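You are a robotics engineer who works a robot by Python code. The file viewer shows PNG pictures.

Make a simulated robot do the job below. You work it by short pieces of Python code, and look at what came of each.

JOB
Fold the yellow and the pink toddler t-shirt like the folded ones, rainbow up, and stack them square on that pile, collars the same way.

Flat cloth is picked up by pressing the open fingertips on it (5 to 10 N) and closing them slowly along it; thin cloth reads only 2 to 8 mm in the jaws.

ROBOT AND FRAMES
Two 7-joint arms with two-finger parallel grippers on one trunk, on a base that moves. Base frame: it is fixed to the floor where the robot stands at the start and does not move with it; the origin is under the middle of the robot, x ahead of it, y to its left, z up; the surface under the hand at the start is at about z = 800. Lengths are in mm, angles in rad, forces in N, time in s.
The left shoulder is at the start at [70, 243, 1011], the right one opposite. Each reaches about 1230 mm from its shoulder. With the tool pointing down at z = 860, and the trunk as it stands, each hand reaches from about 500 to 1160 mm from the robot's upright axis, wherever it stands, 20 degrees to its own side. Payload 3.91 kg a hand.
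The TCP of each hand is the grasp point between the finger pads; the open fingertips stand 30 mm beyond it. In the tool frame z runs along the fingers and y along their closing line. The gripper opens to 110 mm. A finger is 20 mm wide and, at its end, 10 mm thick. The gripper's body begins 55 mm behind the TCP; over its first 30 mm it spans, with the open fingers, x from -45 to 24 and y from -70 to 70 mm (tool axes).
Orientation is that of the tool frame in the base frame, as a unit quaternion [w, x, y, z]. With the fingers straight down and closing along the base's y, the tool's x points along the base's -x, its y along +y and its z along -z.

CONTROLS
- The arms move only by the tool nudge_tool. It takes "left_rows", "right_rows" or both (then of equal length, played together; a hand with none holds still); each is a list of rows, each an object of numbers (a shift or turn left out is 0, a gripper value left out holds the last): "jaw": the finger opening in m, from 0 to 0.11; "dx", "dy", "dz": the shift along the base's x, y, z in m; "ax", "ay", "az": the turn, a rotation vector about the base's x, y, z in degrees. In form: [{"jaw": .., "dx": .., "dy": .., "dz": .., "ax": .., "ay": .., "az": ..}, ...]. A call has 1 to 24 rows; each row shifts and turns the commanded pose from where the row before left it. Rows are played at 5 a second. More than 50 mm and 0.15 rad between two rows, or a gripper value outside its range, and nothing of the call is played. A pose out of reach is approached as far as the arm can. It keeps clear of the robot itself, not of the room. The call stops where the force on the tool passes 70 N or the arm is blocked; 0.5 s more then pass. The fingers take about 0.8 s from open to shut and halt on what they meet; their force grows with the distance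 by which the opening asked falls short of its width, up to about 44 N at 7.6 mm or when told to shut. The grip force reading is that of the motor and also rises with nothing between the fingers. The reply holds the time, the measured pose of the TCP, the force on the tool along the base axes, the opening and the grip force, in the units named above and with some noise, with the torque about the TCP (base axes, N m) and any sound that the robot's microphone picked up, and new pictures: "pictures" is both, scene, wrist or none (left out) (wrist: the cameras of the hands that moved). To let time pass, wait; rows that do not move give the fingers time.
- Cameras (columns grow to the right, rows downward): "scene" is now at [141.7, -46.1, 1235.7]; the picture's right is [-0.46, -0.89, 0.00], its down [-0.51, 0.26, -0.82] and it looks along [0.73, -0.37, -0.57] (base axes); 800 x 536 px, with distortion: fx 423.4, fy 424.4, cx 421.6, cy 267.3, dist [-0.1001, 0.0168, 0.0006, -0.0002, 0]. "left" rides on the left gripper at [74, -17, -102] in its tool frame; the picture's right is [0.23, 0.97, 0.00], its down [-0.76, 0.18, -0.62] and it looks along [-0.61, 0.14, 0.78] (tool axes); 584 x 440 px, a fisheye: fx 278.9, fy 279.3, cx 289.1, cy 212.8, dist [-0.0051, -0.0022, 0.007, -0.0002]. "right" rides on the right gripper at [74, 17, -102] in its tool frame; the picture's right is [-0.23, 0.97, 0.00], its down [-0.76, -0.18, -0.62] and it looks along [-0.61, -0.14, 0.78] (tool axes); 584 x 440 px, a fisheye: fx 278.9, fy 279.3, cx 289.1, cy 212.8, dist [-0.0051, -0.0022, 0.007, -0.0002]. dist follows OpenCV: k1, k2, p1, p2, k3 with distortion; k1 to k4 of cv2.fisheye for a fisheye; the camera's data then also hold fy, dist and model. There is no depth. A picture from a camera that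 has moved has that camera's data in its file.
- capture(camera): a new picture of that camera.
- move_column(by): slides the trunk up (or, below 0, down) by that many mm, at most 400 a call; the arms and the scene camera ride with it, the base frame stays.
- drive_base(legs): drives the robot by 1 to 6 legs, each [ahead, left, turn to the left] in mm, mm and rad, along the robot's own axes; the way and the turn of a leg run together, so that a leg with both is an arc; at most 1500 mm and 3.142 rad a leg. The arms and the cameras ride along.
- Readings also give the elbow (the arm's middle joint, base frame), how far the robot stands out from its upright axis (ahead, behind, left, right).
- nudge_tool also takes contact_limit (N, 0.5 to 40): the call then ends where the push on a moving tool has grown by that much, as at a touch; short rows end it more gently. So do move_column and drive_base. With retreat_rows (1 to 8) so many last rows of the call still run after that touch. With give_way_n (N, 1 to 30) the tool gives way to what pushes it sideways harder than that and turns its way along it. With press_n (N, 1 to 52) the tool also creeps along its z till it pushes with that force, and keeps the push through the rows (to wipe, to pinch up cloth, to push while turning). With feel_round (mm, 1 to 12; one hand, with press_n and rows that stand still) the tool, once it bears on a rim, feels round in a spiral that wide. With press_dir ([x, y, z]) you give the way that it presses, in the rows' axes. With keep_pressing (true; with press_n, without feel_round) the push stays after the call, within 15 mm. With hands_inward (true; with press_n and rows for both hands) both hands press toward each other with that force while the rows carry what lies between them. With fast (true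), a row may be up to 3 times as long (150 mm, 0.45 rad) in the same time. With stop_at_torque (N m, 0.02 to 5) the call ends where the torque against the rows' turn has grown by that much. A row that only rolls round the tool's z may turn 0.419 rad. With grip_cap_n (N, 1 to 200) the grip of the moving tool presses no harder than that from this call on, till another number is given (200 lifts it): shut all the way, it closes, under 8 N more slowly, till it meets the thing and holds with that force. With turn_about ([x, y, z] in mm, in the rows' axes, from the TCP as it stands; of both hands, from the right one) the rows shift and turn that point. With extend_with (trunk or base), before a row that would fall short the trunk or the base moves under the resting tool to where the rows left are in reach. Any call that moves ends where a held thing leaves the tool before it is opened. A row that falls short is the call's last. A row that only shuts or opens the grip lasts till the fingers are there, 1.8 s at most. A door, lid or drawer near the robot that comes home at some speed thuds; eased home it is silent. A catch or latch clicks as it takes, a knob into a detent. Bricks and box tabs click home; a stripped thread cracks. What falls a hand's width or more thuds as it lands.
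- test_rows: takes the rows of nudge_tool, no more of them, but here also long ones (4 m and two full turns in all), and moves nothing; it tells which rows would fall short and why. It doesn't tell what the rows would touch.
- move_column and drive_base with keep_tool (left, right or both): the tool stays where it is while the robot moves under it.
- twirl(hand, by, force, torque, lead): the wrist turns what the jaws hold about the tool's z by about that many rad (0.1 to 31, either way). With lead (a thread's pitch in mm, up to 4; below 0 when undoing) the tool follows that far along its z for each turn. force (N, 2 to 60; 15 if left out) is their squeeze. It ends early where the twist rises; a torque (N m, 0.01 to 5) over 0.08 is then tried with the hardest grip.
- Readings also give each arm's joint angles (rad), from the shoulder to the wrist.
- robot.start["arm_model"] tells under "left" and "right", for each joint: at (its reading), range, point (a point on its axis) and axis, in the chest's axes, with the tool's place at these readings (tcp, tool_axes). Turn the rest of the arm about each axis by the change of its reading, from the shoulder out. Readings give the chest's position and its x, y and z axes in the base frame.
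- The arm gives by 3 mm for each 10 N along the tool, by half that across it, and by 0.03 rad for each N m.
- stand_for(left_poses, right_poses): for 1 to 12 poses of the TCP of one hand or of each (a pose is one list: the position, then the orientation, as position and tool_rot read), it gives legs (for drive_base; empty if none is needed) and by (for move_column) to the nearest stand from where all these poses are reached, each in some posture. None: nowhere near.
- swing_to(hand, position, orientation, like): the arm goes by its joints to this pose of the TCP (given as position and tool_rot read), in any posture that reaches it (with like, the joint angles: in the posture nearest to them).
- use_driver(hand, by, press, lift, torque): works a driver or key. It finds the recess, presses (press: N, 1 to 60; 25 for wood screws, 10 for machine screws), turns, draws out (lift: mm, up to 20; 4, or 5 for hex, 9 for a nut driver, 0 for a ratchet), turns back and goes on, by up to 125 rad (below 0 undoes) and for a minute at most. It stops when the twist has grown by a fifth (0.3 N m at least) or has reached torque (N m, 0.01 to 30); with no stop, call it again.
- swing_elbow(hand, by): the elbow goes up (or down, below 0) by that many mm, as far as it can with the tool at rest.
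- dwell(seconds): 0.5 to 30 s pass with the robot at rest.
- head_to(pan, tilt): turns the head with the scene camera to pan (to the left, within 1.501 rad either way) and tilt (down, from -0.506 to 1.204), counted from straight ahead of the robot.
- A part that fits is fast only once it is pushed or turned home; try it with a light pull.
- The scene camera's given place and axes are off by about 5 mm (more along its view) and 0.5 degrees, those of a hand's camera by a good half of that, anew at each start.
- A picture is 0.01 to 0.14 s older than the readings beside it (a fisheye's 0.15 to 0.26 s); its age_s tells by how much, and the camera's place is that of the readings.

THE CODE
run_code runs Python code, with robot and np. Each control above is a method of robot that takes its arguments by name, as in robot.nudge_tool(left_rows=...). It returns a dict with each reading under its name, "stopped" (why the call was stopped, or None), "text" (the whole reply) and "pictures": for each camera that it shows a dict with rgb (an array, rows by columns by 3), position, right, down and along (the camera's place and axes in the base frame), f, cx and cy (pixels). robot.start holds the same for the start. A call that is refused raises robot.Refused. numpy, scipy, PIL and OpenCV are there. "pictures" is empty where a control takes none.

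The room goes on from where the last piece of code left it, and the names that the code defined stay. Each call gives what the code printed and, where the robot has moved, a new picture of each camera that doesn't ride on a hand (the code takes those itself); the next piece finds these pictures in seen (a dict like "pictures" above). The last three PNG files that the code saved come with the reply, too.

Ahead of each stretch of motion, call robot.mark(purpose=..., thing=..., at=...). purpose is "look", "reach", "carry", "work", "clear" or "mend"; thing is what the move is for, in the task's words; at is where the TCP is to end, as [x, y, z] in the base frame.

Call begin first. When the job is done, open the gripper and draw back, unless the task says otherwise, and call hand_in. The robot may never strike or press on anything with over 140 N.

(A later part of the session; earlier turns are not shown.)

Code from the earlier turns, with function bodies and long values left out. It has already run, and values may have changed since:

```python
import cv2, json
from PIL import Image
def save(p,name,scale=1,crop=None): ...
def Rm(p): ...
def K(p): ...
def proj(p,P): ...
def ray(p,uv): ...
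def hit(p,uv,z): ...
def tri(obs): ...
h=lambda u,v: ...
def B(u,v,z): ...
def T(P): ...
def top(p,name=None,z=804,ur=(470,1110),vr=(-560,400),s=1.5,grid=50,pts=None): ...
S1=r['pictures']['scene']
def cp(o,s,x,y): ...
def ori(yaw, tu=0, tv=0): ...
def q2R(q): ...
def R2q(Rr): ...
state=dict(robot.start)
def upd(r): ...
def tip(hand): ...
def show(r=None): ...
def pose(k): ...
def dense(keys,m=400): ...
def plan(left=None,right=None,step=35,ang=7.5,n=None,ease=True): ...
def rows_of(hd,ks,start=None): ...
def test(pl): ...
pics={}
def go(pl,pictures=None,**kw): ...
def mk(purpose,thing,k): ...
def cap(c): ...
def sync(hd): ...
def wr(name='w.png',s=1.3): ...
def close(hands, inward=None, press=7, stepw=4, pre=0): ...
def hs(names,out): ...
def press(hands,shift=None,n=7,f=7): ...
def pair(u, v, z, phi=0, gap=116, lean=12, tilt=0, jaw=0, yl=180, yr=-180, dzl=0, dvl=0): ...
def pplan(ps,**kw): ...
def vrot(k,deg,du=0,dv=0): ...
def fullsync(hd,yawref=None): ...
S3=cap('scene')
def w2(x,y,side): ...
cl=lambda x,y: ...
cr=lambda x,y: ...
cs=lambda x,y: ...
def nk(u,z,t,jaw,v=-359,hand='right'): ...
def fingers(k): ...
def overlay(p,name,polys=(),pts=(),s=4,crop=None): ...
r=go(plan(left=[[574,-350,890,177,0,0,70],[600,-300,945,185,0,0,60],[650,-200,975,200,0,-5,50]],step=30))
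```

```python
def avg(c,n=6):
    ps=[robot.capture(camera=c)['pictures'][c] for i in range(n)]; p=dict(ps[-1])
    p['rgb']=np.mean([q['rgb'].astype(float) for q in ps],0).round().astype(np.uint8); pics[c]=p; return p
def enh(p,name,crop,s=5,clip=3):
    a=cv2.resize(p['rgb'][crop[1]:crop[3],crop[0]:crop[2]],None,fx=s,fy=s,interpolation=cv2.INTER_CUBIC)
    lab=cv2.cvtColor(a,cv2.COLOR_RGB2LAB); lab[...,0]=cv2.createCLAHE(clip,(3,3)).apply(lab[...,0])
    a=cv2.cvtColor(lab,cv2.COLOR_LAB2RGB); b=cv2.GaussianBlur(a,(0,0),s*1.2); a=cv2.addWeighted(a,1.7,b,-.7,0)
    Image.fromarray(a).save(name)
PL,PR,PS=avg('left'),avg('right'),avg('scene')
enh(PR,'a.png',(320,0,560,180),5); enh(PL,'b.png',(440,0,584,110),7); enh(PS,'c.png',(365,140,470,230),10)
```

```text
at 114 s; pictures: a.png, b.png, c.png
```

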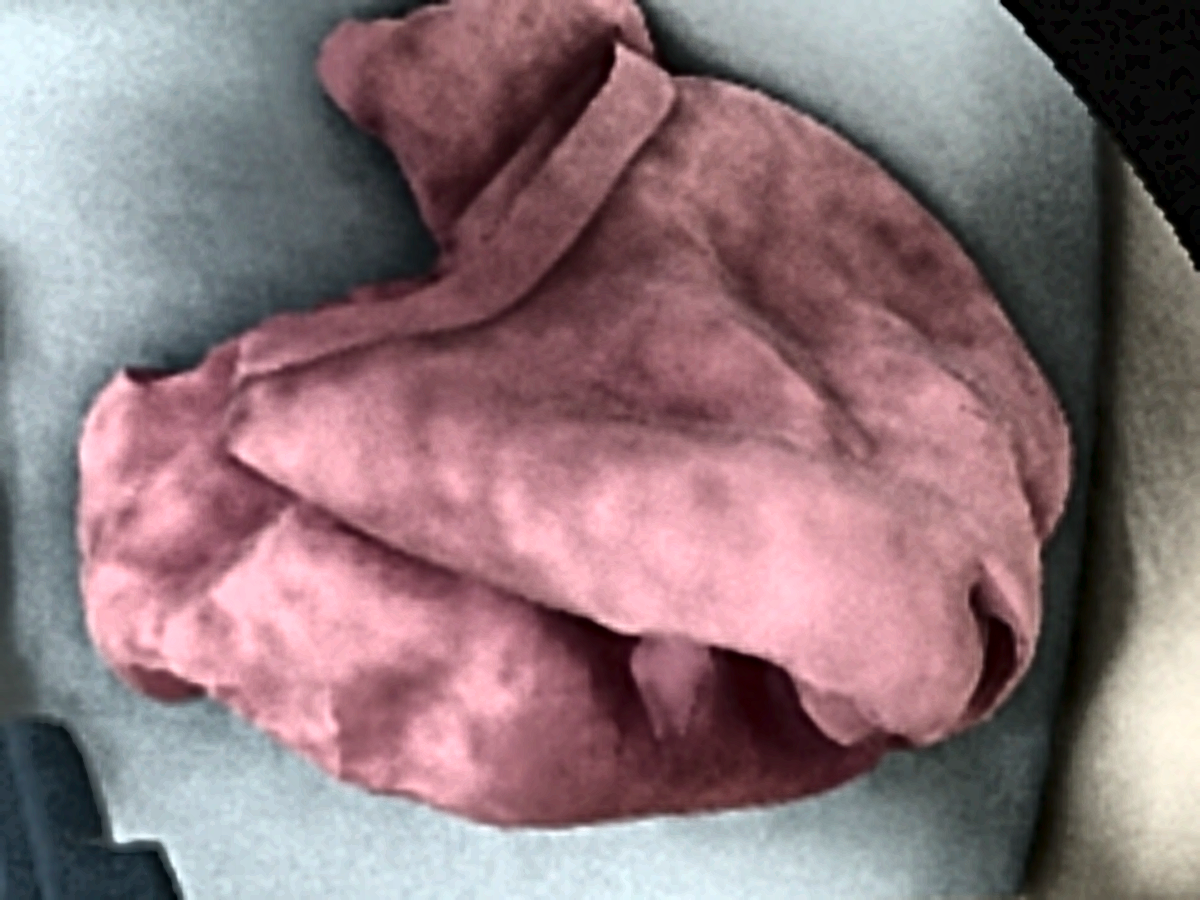

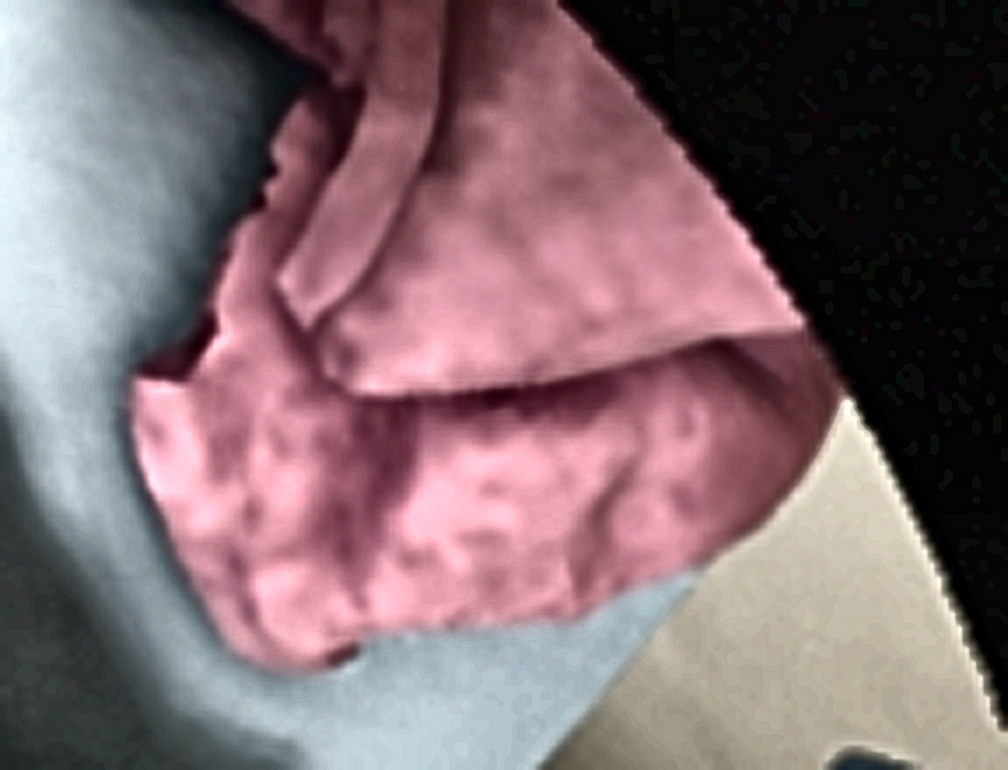

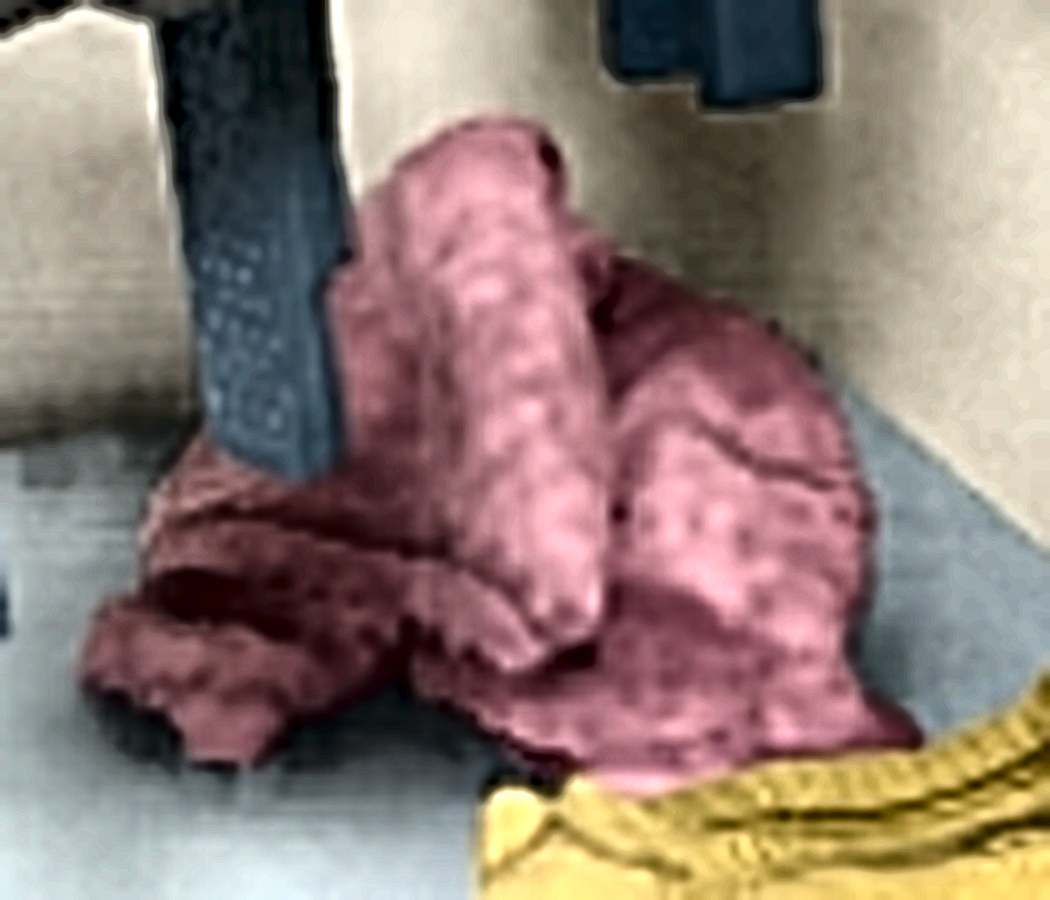

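```python
cr=lambda x,y:cp((320,0),5,x,y); cl=lambda x,y:cp((440,0),7,x,y); cs=lambda x,y:cp((365,140),10,x,y)
S3c=S3
for n,l,r_,s in [('near peak',(277,282),(243,338),(510,670)),('near band inner',(312,328),(240,377),(545,645)),('near shoulder fold',(345,390),(233,455),(598,632)),('band mid inner',(438,110),(490,318),(400,555)),('far peak',None,(618,45),(142,575)),('far band inner',None,(677,90),(160,510)),('lump near',(133,380),(125,370),(600,785)),('lump left',None,(325,55),(220,760)),('top',None,(960,700),(530,125))]:
    obs=[(p,f(*q)) for p,f,q in ((PL,cl,l),(PR,cr,r_),(PS,cs,s)) if q]
    if len(obs)>1: X,e=tri(obs); print(n,T(X).round(),e)
top(PR,'a.png',z=835,ur=(760,1060),vr=(-500,-220),s=3.3,grid=20)
enh(S3,'c.png',(365,140,470,230),10); enh(S1,'b.png',(205,190,315,280),10)
```

```text
near peak [ 842. -340.  831.] [[0.8, -0.4], [-0.8, 0.3], [-0.1, 0.3]]
near band inner [ 840. -347.  836.] [[0.6, -0.7], [-1.0, 0.9], [-0.2, 0.3]]
near shoulder fold [ 837. -359.  838.] [[0.7, -0.2], [-0.4, -1.3], [0.6, 0.1]]
band mid inner [ 887. -338.  837.] [[0.6, -1.2], [-0.9, -2.0], [1.3, -0.0]]
far peak [ 922. -291.  826.] [[0.3, -1.1], [0.5, 0.0]]
far band inner [ 929. -299.  837.] [[0.4, -1.8], [0.8, 0.0]]
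lump near [ 817. -347.  813.] [[3.5, 0.5], [-1.9, 0.5], [-1.1, 1.6]]
lump left [ 870. -289.  808.] [[0.2, -1.2], [0.6, -0.0]]
top [ 952. -392.  899.] [[-0.4, 2.1], [-0.8, 0.3]]
at 114 s; pictures: a.png, c.png, b.png
```

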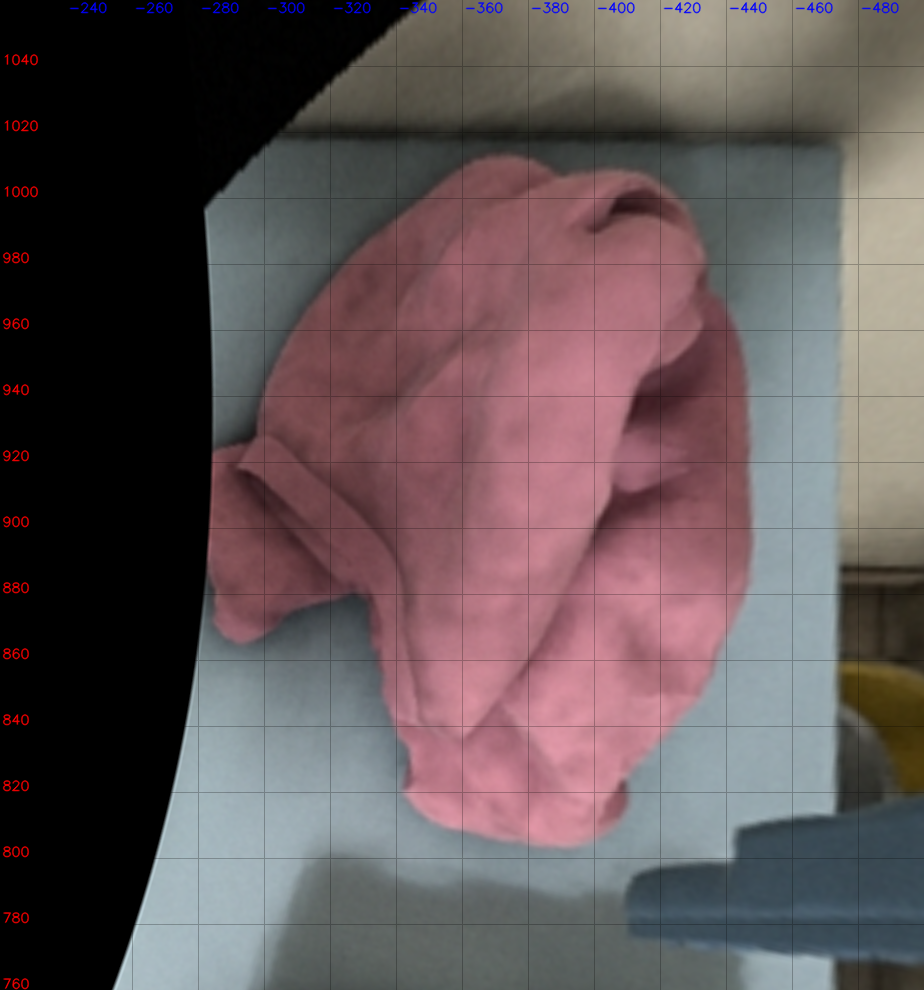

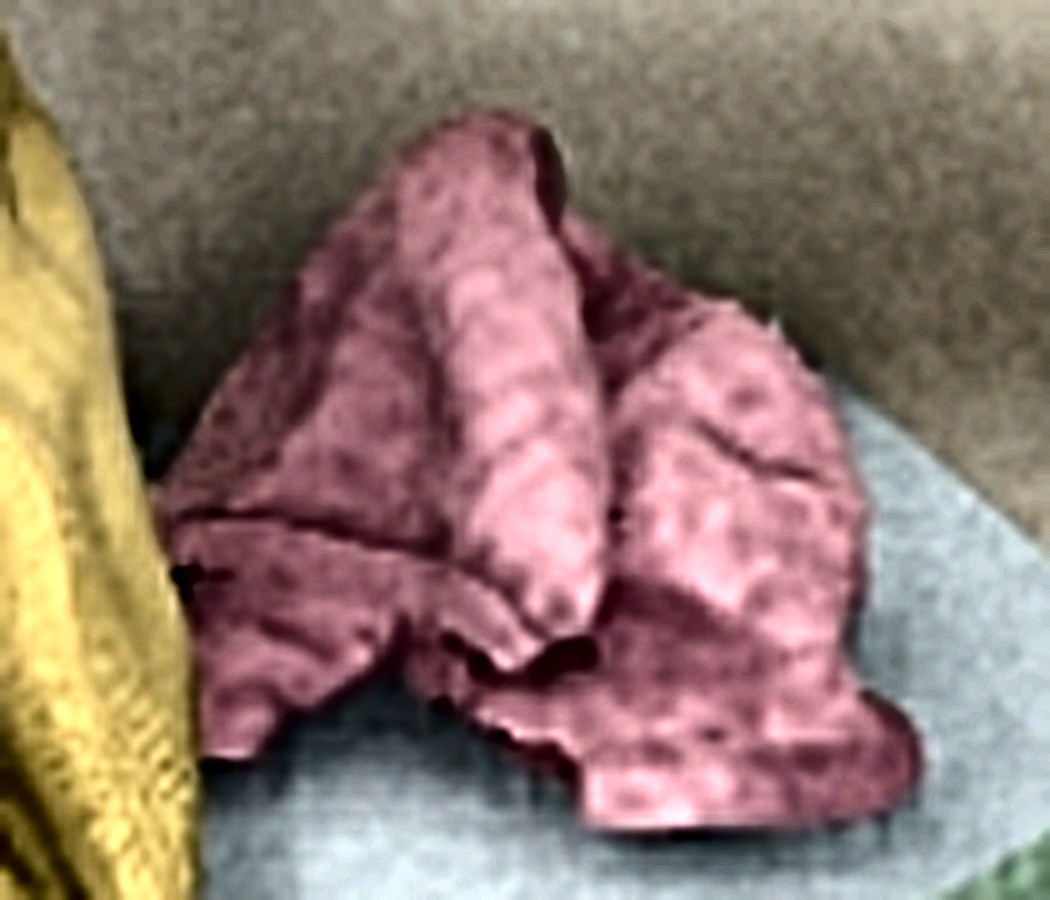

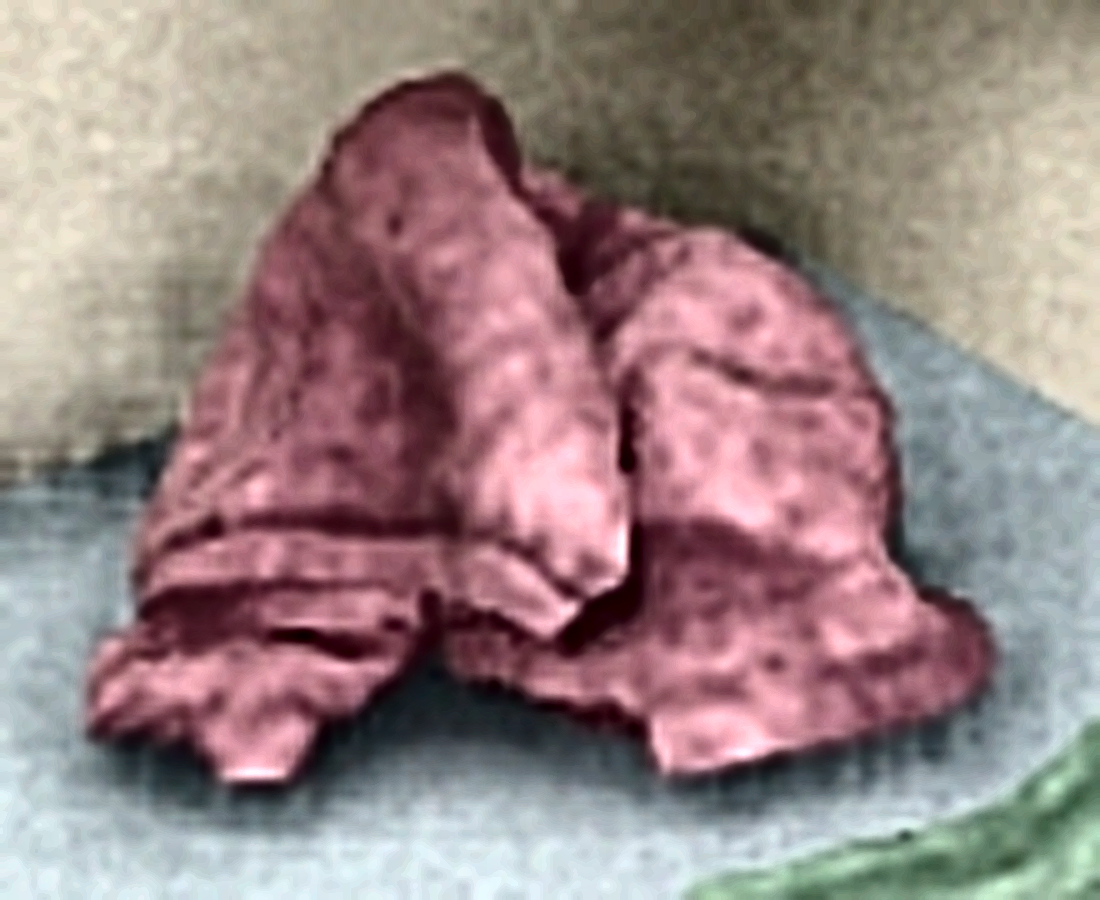

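```python
H=np.array([.35,-.937]); E=np.array([876,-330.])
def ck(hh,z,t=62,jaw=30): 
    p=E+hh*H; return [p[0],p[1],z,200.5,t*H[0],t*H[1],jaw]
mk('reach','collar of the pink t-shirt',ck(20,836))
pl=plan(left=[[760,-215,930,200,10,-28,36],ck(-45,858,58),ck(-22,838)],right=[[720,-420,1000,-90,0,0,31],[670,-450,1020,-90,5,0,31],[660,-455,1020,-90,5,0,31]],step=30)
r=test(pl)
if 'every row' in r['text']:
    r=go(pl); show(r); PL=avg('left')
    overlay(PL,'a.png',list(fingers(ck(20,836)))+list(fingers(ck(7,836))),[B(876,-330,831),B(842,-340,831),B(922,-291,826)],s=3.5,crop=(130,20,450,290))
    save(cap('scene'),'s.png',6,(330,130,490,250))
```

```text
11 rows; every row is in reach
stopped: None 
left tip [ 867.9 -310.   835.4] F [ 0.  -0.3  2. ] w 30.4 g 0.0 elbow [ 595.  296. 1137.] j [ 1.84  0.16 -2.06  1.5  -1.21  0.08  1.52]
right tip [ 659.7 -456.2 1020.3] F [ 0.6  0.2 -0.5] w 30.8 g 0.0 elbow [ 228. -738. 1162.] j [ 2.42  1.22 -2.1   1.96 -1.28  1.65 -0.89]
t 117.4 chest [7.7, -7.0, 1010.6]
at 117 s; pictures: scene, a.png, s.png
```

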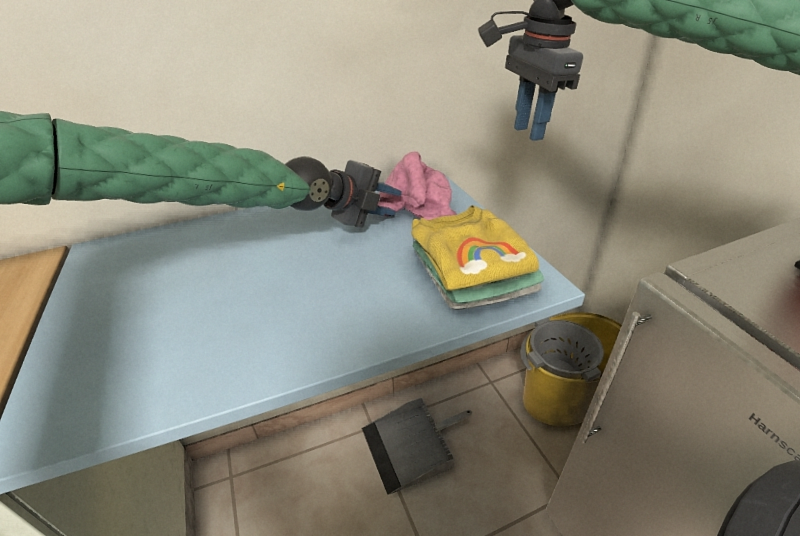

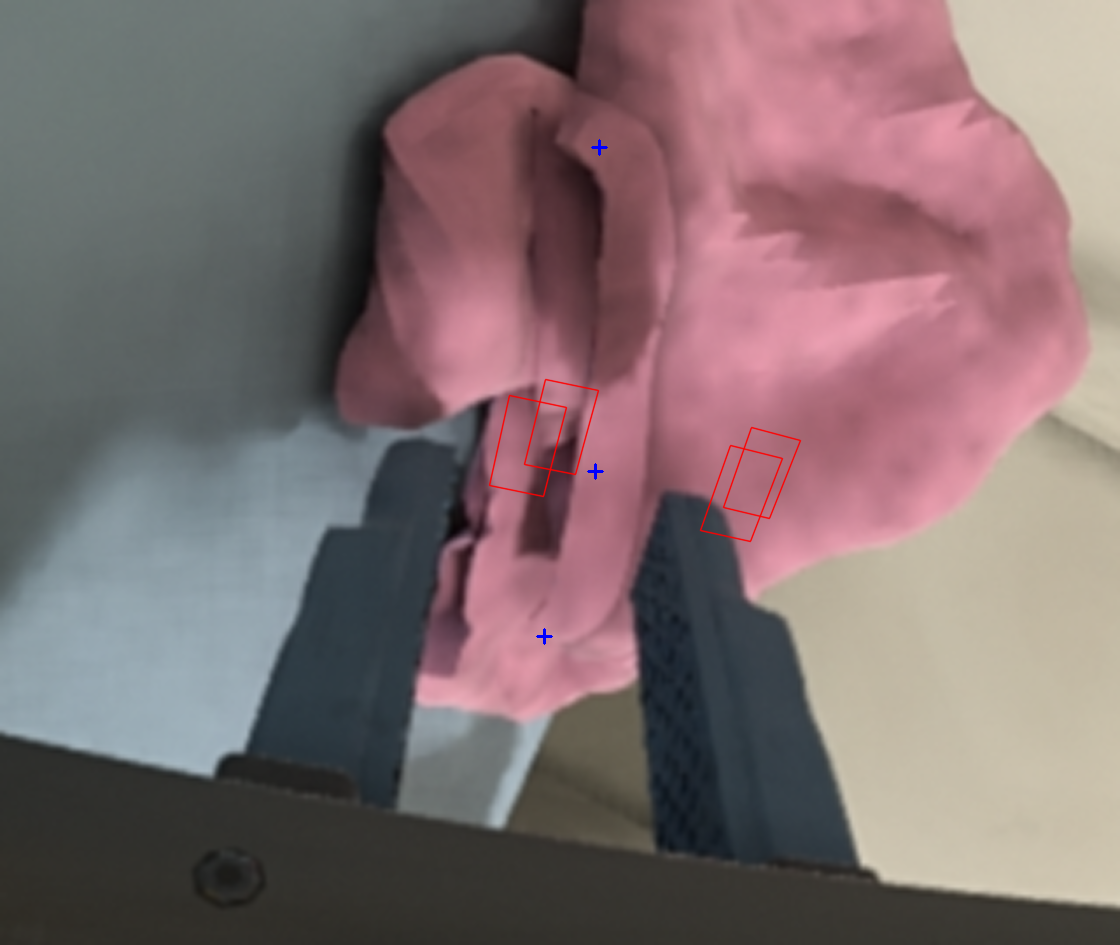

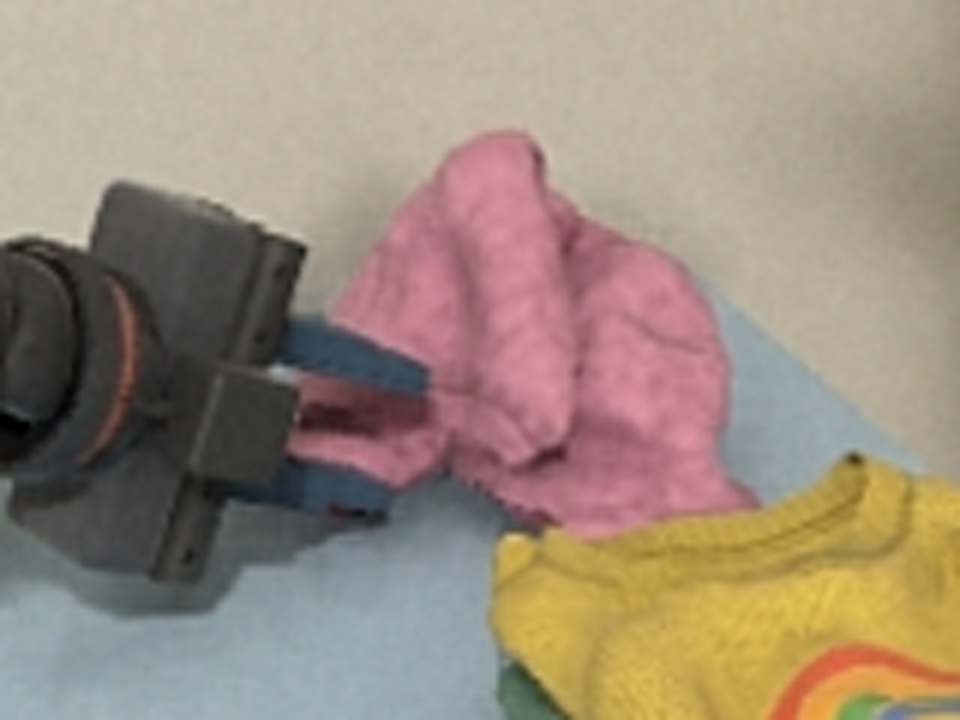

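```python
r=go(plan(left=[ck(19,839)],step=14)); show(r); save(cap('left'),'a.png',3,(130,20,450,290))
r=go(dict(left=np.array([ck(19,839,jaw=0)]))); show(r); save(cap('left'),'b.png',3,(130,20,450,290))
hs(['a.png','b.png'],'ab.png'); save(cap('scene'),'s.png',6,(330,130,490,250))
```

```text
stopped: None 
left tip [ 882.  -348.3  836.8] F [-0.3 -0.3  1.9] w 30.4 g 0.0 elbow [ 602.  264. 1114.] j [ 1.79  0.1  -2.    1.41 -1.19  0.13  1.48]
right tip [ 659.9 -455.4 1020.2] F [ 0.5  0.2 -0.7] w 30.8 g 0.1 elbow [ 229. -738. 1162.] j [ 2.42  1.22 -2.1   1.96 -1.28  1.65 -0.88]
t 118.4 chest [7.8, -7.4, 1010.6]
stopped: None 
left tip [ 881.7 -348.1  836.6] F [ 0.1 -0.3  1.7] w 2.1 g 6.7 elbow [ 602.  265. 1113.] j [ 1.79  0.1  -2.    1.41 -1.19  0.13  1.48]
right tip [ 659.8 -455.7 1020.2] F [ 0.5  0.2 -0.7] w 30.8 g 0.0 elbow [ 229. -738. 1162.] j [ 2.42  1.22 -2.1   1.96 -1.28  1.65 -0.88]
t 123.6 chest [7.7, -7.2, 1010.6]
at 124 s; pictures: scene, b.png, ab.png, s.png
```

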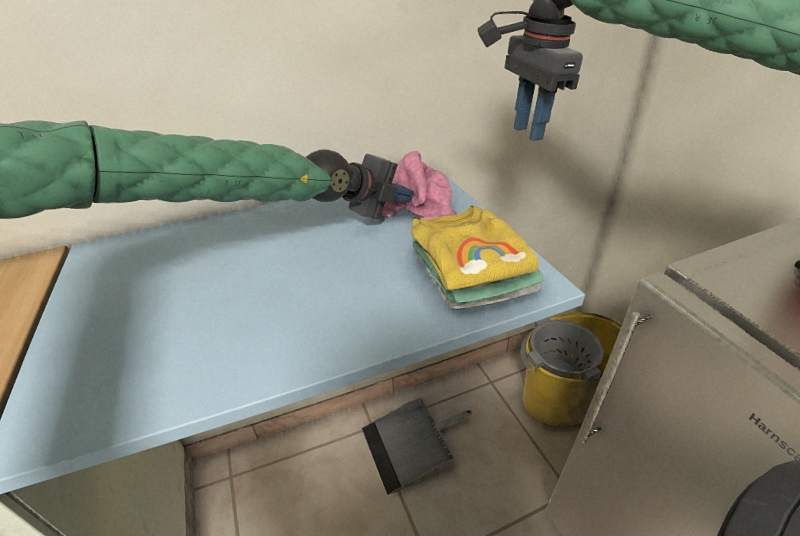

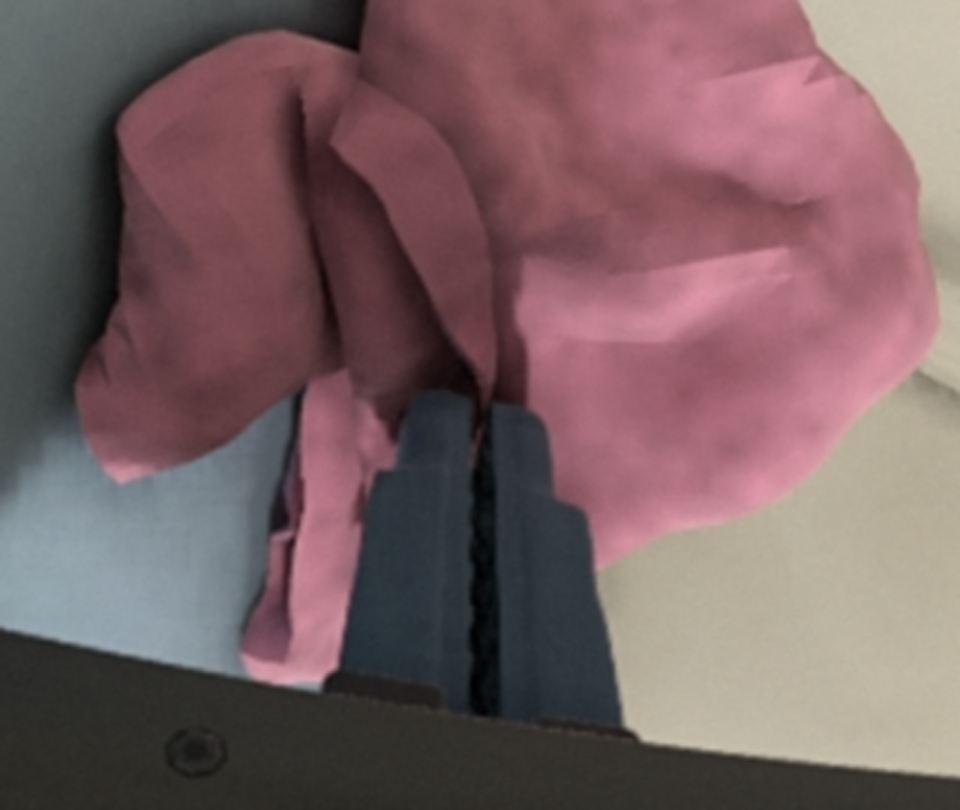

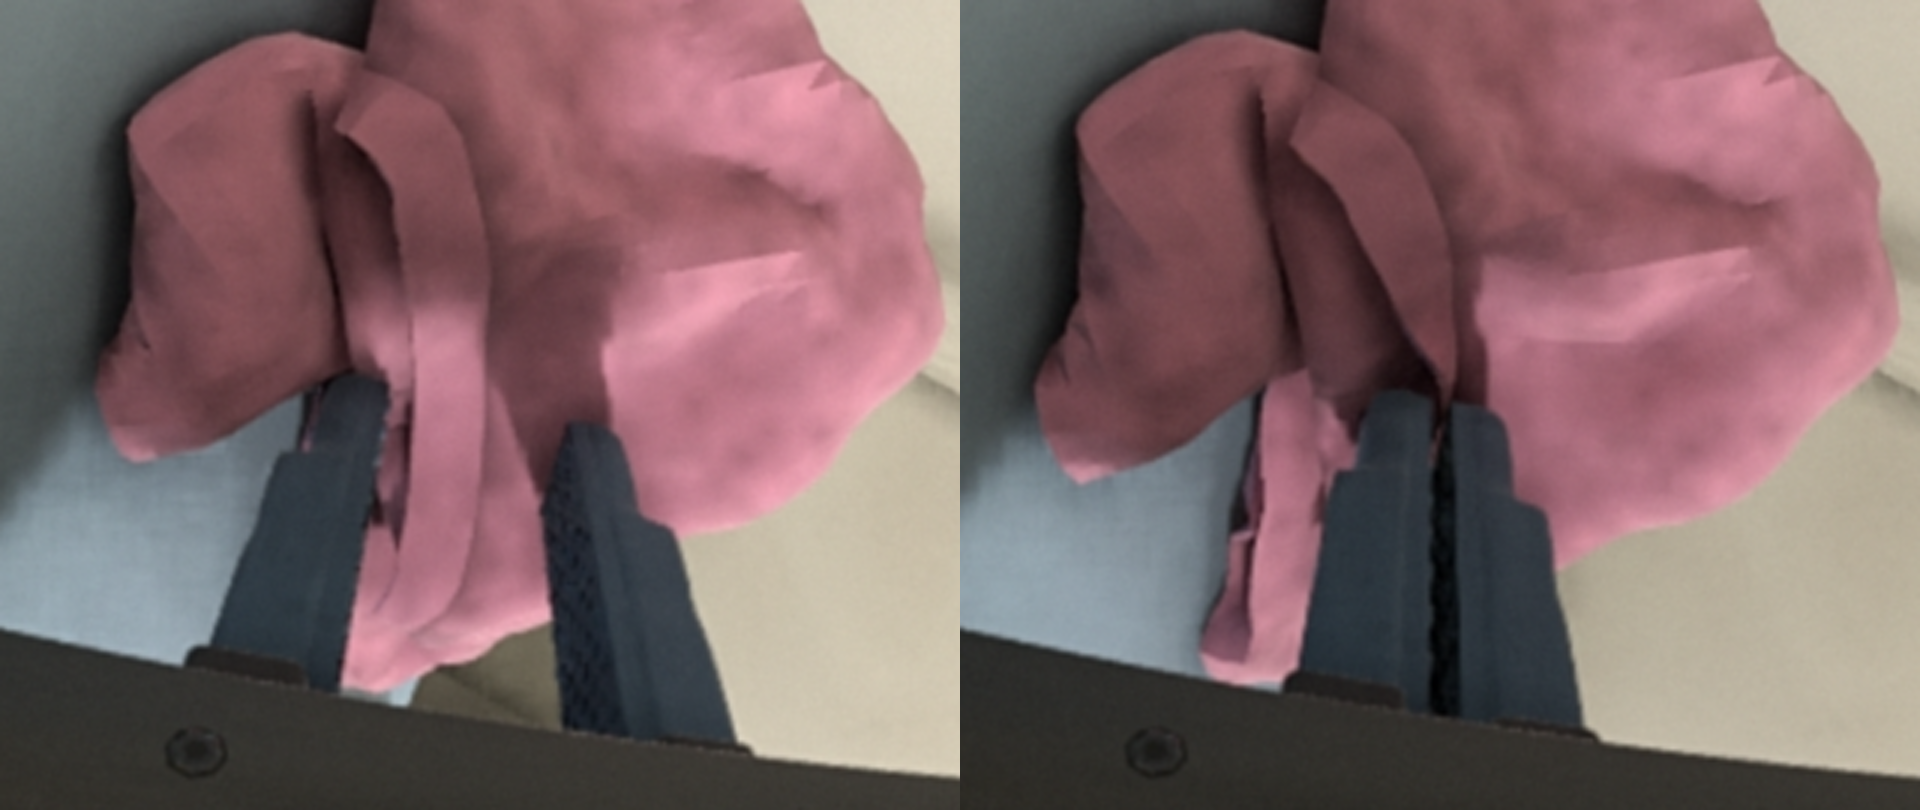

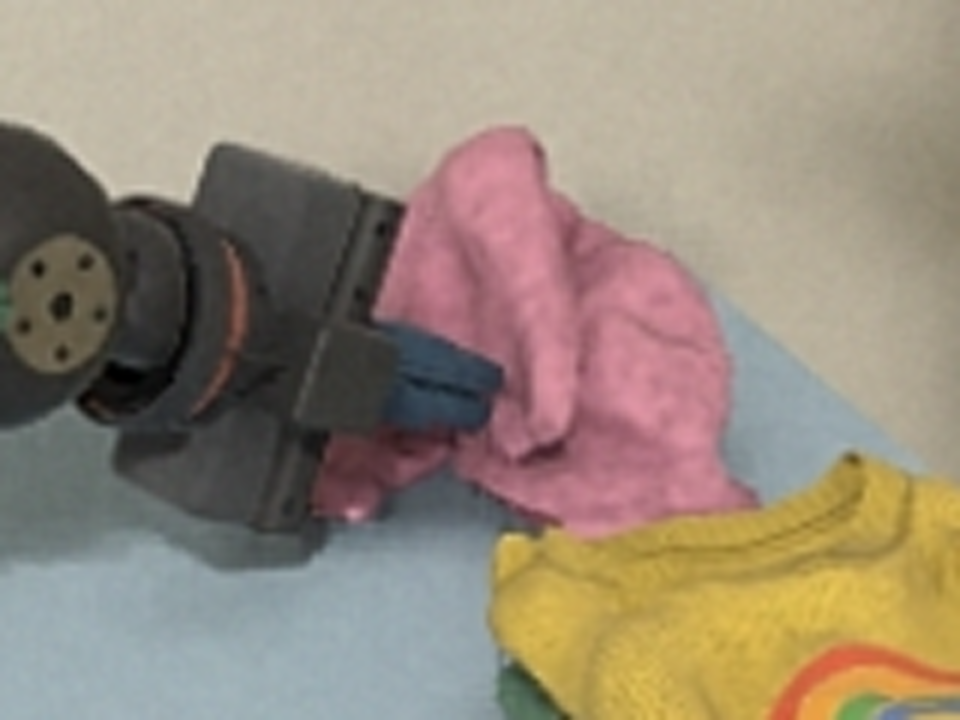

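```python
mk('carry','pink t-shirt, lifted to hang free and spread on the table',[790,-150,1270,180,0,-25,0])
r=go(plan(left=[[882,-346,860,200,21,-56,0],[884,-340,930,198,16,-46,0]],step=16)); show(r); wr()
save(cap('scene'),'s.png',5,(310,100,510,260))
```

```text
stopped: None 
left tip [ 883.6 -340.8  927.8] F [ 0.2 -0.   1.4] w 2.1 g 6.4 elbow [ 589.  257. 1168.] j [ 1.89  0.09 -1.9   1.34 -1.08  0.52  1.4 ]
right tip [ 659.8 -455.7 1020.2] F [ 0.5  0.4 -0.8] w 30.8 g 0.2 elbow [ 229. -738. 1162.] j [ 2.42  1.22 -2.1   1.96 -1.28  1.65 -0.88]
t 126.3 chest [7.7, -7.3, 1010.6]
at 126 s; pictures: scene, w.png, s.png
```

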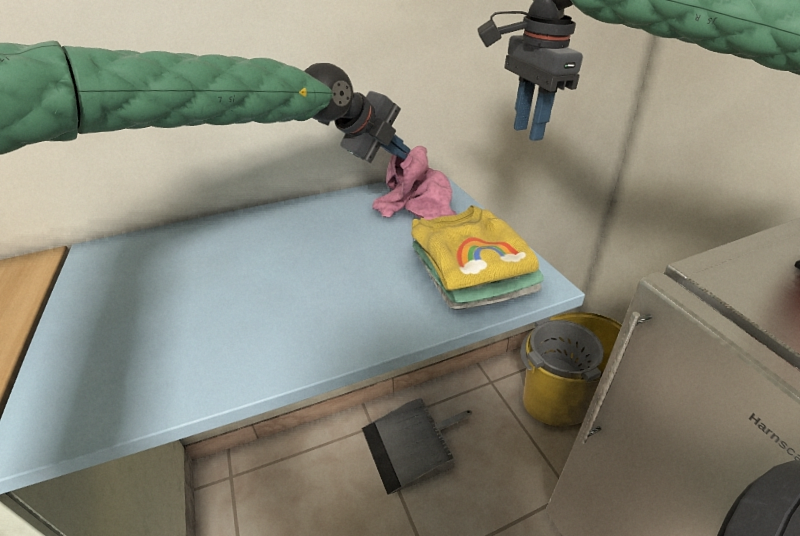

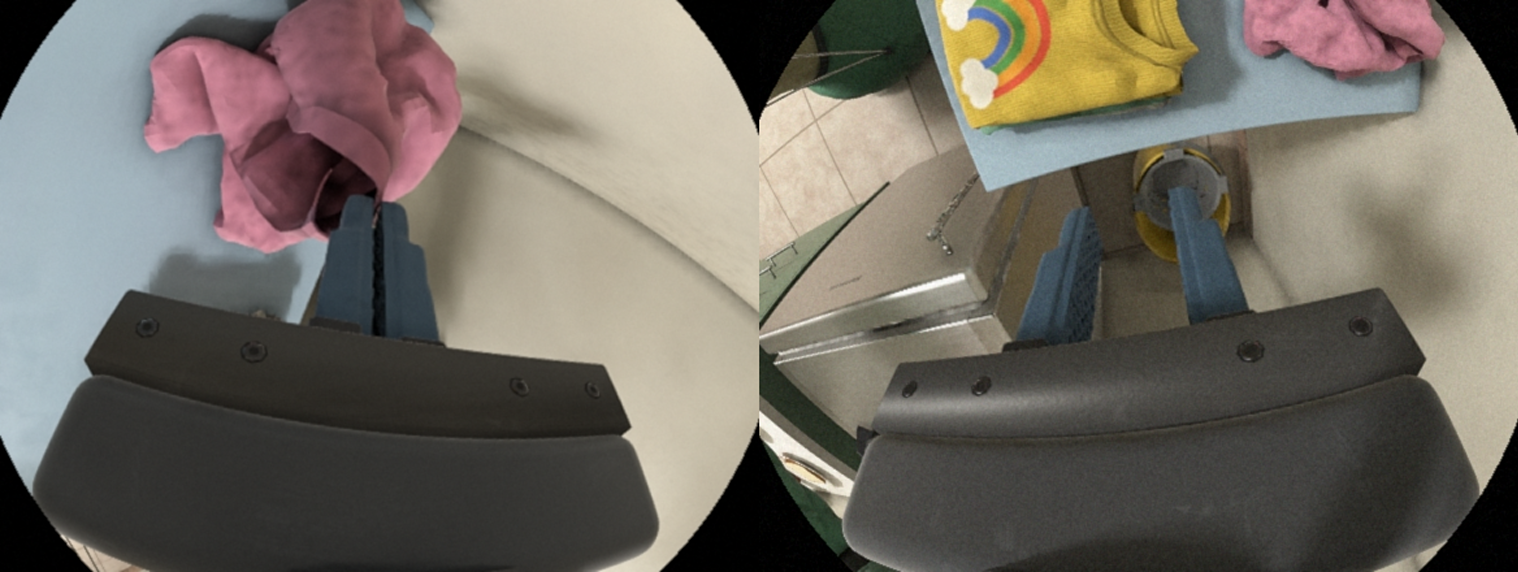

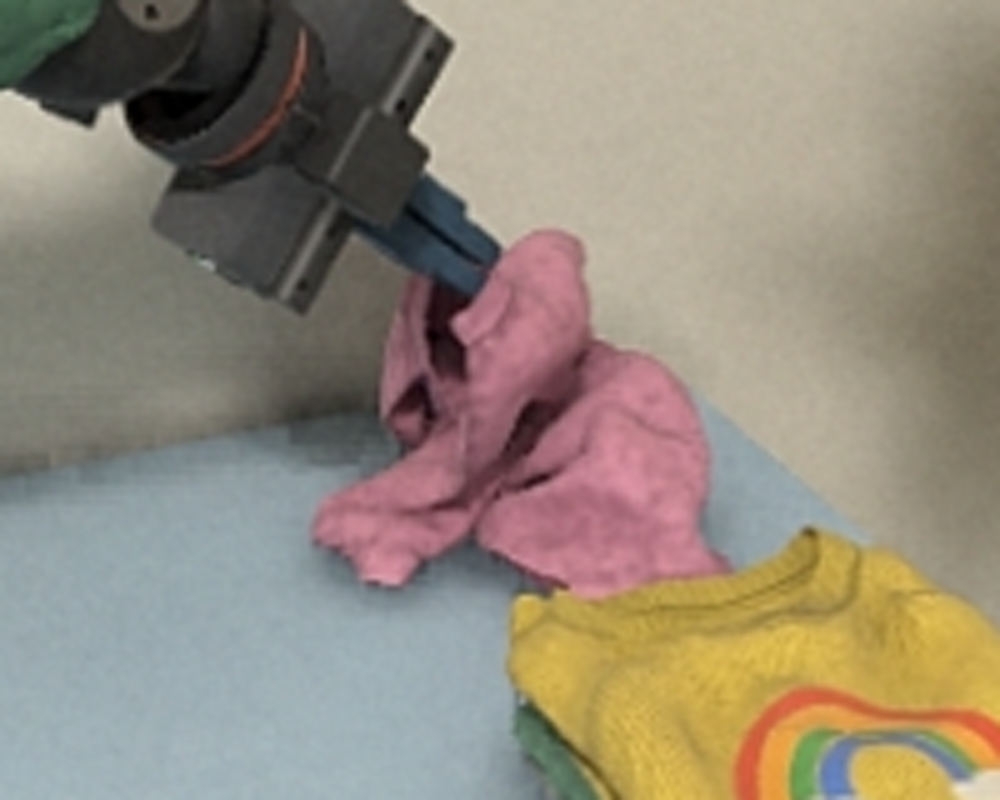

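```python
pl=plan(left=[[885,-320,1080,192,10,-35,0],[860,-260,1220,185,6,-30,0],[800,-150,1270,180,5,-30,0]],step=32)
r=test(pl)
if 'every row' in r['text']:
    r=go(pl); show(r); wr(); save(cap('scene'),'s.png',3,(150,0,470,300))
```

```text
16 rows; every row is in reach
stopped: None 
left tip [ 798.8 -149.5 1268.4] F [0.2 0.3 0.6] w 2.1 g 6.3 elbow [ 500.  362. 1318.] j [ 2.2   0.29 -1.65  1.28 -0.84  1.33  1.04]
right tip [ 659.8 -455.6 1020.2] F [ 0.7  0.1 -0.4] w 30.8 g 0.1 elbow [ 229. -738. 1161.] j [ 2.42  1.22 -2.1   1.96 -1.28  1.65 -0.89]
t 130.7 chest [7.4, -6.1, 1009.5]
at 131 s; pictures: scene, w.png, s.png
```

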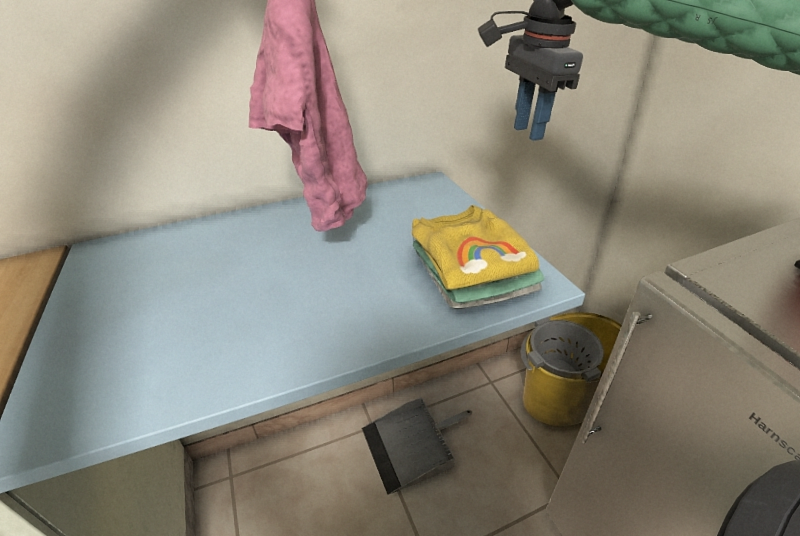

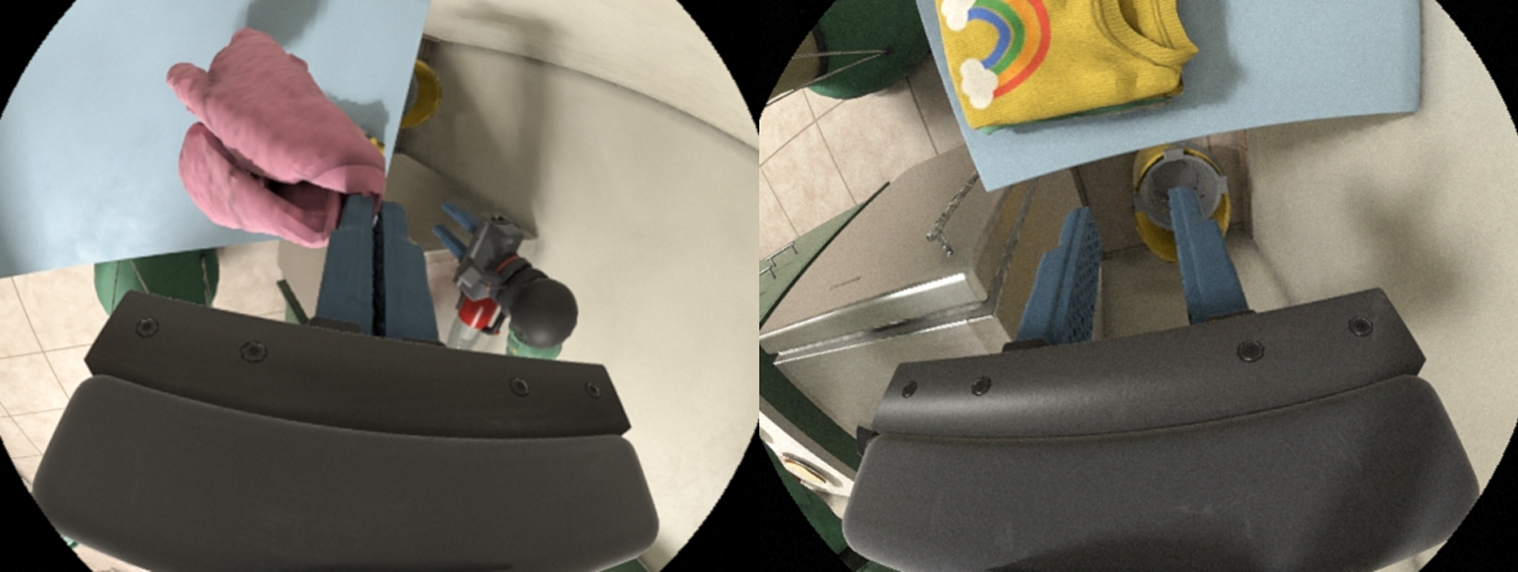

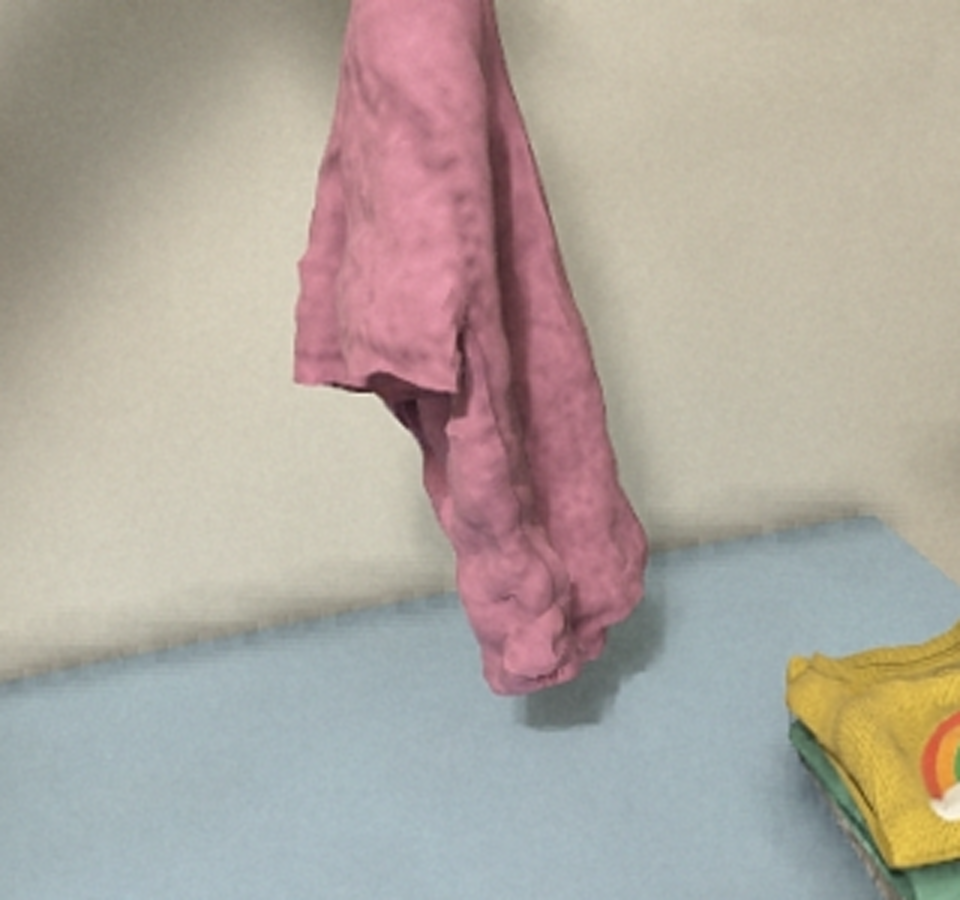

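```python
pl=plan(left=[[800,-70,1270,225,22,-20,0],[810,10,1268,268,30,0,0]],right=[[640,-300,1040,-135,35,5,36],[610,-110,1070,-180,72,8,40]],step=32,ang=6.5)
r=test(pl)
if 'every row' in r['text']:
    mk('reach','sleeve of the pink t-shirt',[740,-30,1070,-180,75,0,40])
    r=go(pl); show(r)
    r=upd(robot.head_to(pan=0.0,tilt=0.55))
    PL,PR,PS=avg('left',3),avg('right',3),avg('scene',3); wr(); save(PS,'s.png',3,(270,0,590,330))
```

```text
19 rows; right hand would fall short: row 16, 17, 18, 19 (row 16: joint 4 at its end (1 is at the shoulder); short by 6.0 mm and 0.035 rad; the last pose is in reach with the trunk moved by -100.0 mm; with extend_with the robot looks for a place from which the rows are in reach)
at 134 s; pictures: scene
```

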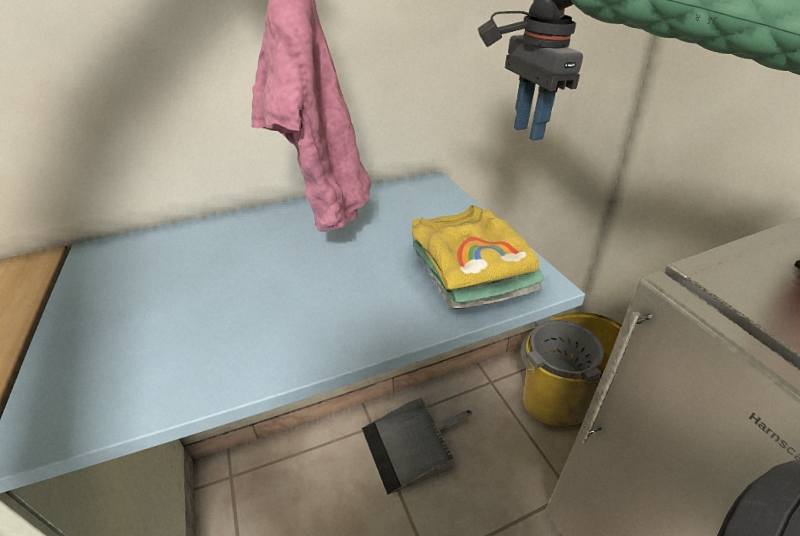

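```python
pl=plan(left=[[830,-70,1270,228,22,-20,0],[870,15,1268,275,30,3,0]],right=[[670,-300,1040,-130,35,8,36],[690,-90,1075,-168,70,16,40]],step=32,ang=6.5)
r=test(pl)
if 'every row' in r['text']:
    mk('reach','sleeve of the pink t-shirt',[800,-30,1070,-168,72,16,40])
    r=go(pl); show(r)
    r=upd(robot.head_to(pan=0.0,tilt=0.55))
    PL,PR,PS=avg('left',3),avg('right',3),avg('scene',3); wr(); save(PS,'s.png',3,(270,0,590,330))
```

```text
17 rows; every row is in reach
stopped: None 
left tip [ 870.2   14.8 1265.3] F [-0.1 -0.5  1. ] w 2.1 g 6.4 elbow [ 387.  351. 1437.] j [ 2.54  0.26 -2.2   1.38 -1.05  1.24  2.54]
right tip [ 691.3  -91.  1074.3] F [ 0.9  0.4 -1.4] w 39.8 g 0.1 elbow [ 390. -622. 1227.] j [ 2.19  0.84 -1.9   2.41 -2.49  1.2   1.67]
t 139.3 chest [7.9, -4.5, 1010.3]
at 141 s; pictures: scene, w.png, s.png
```

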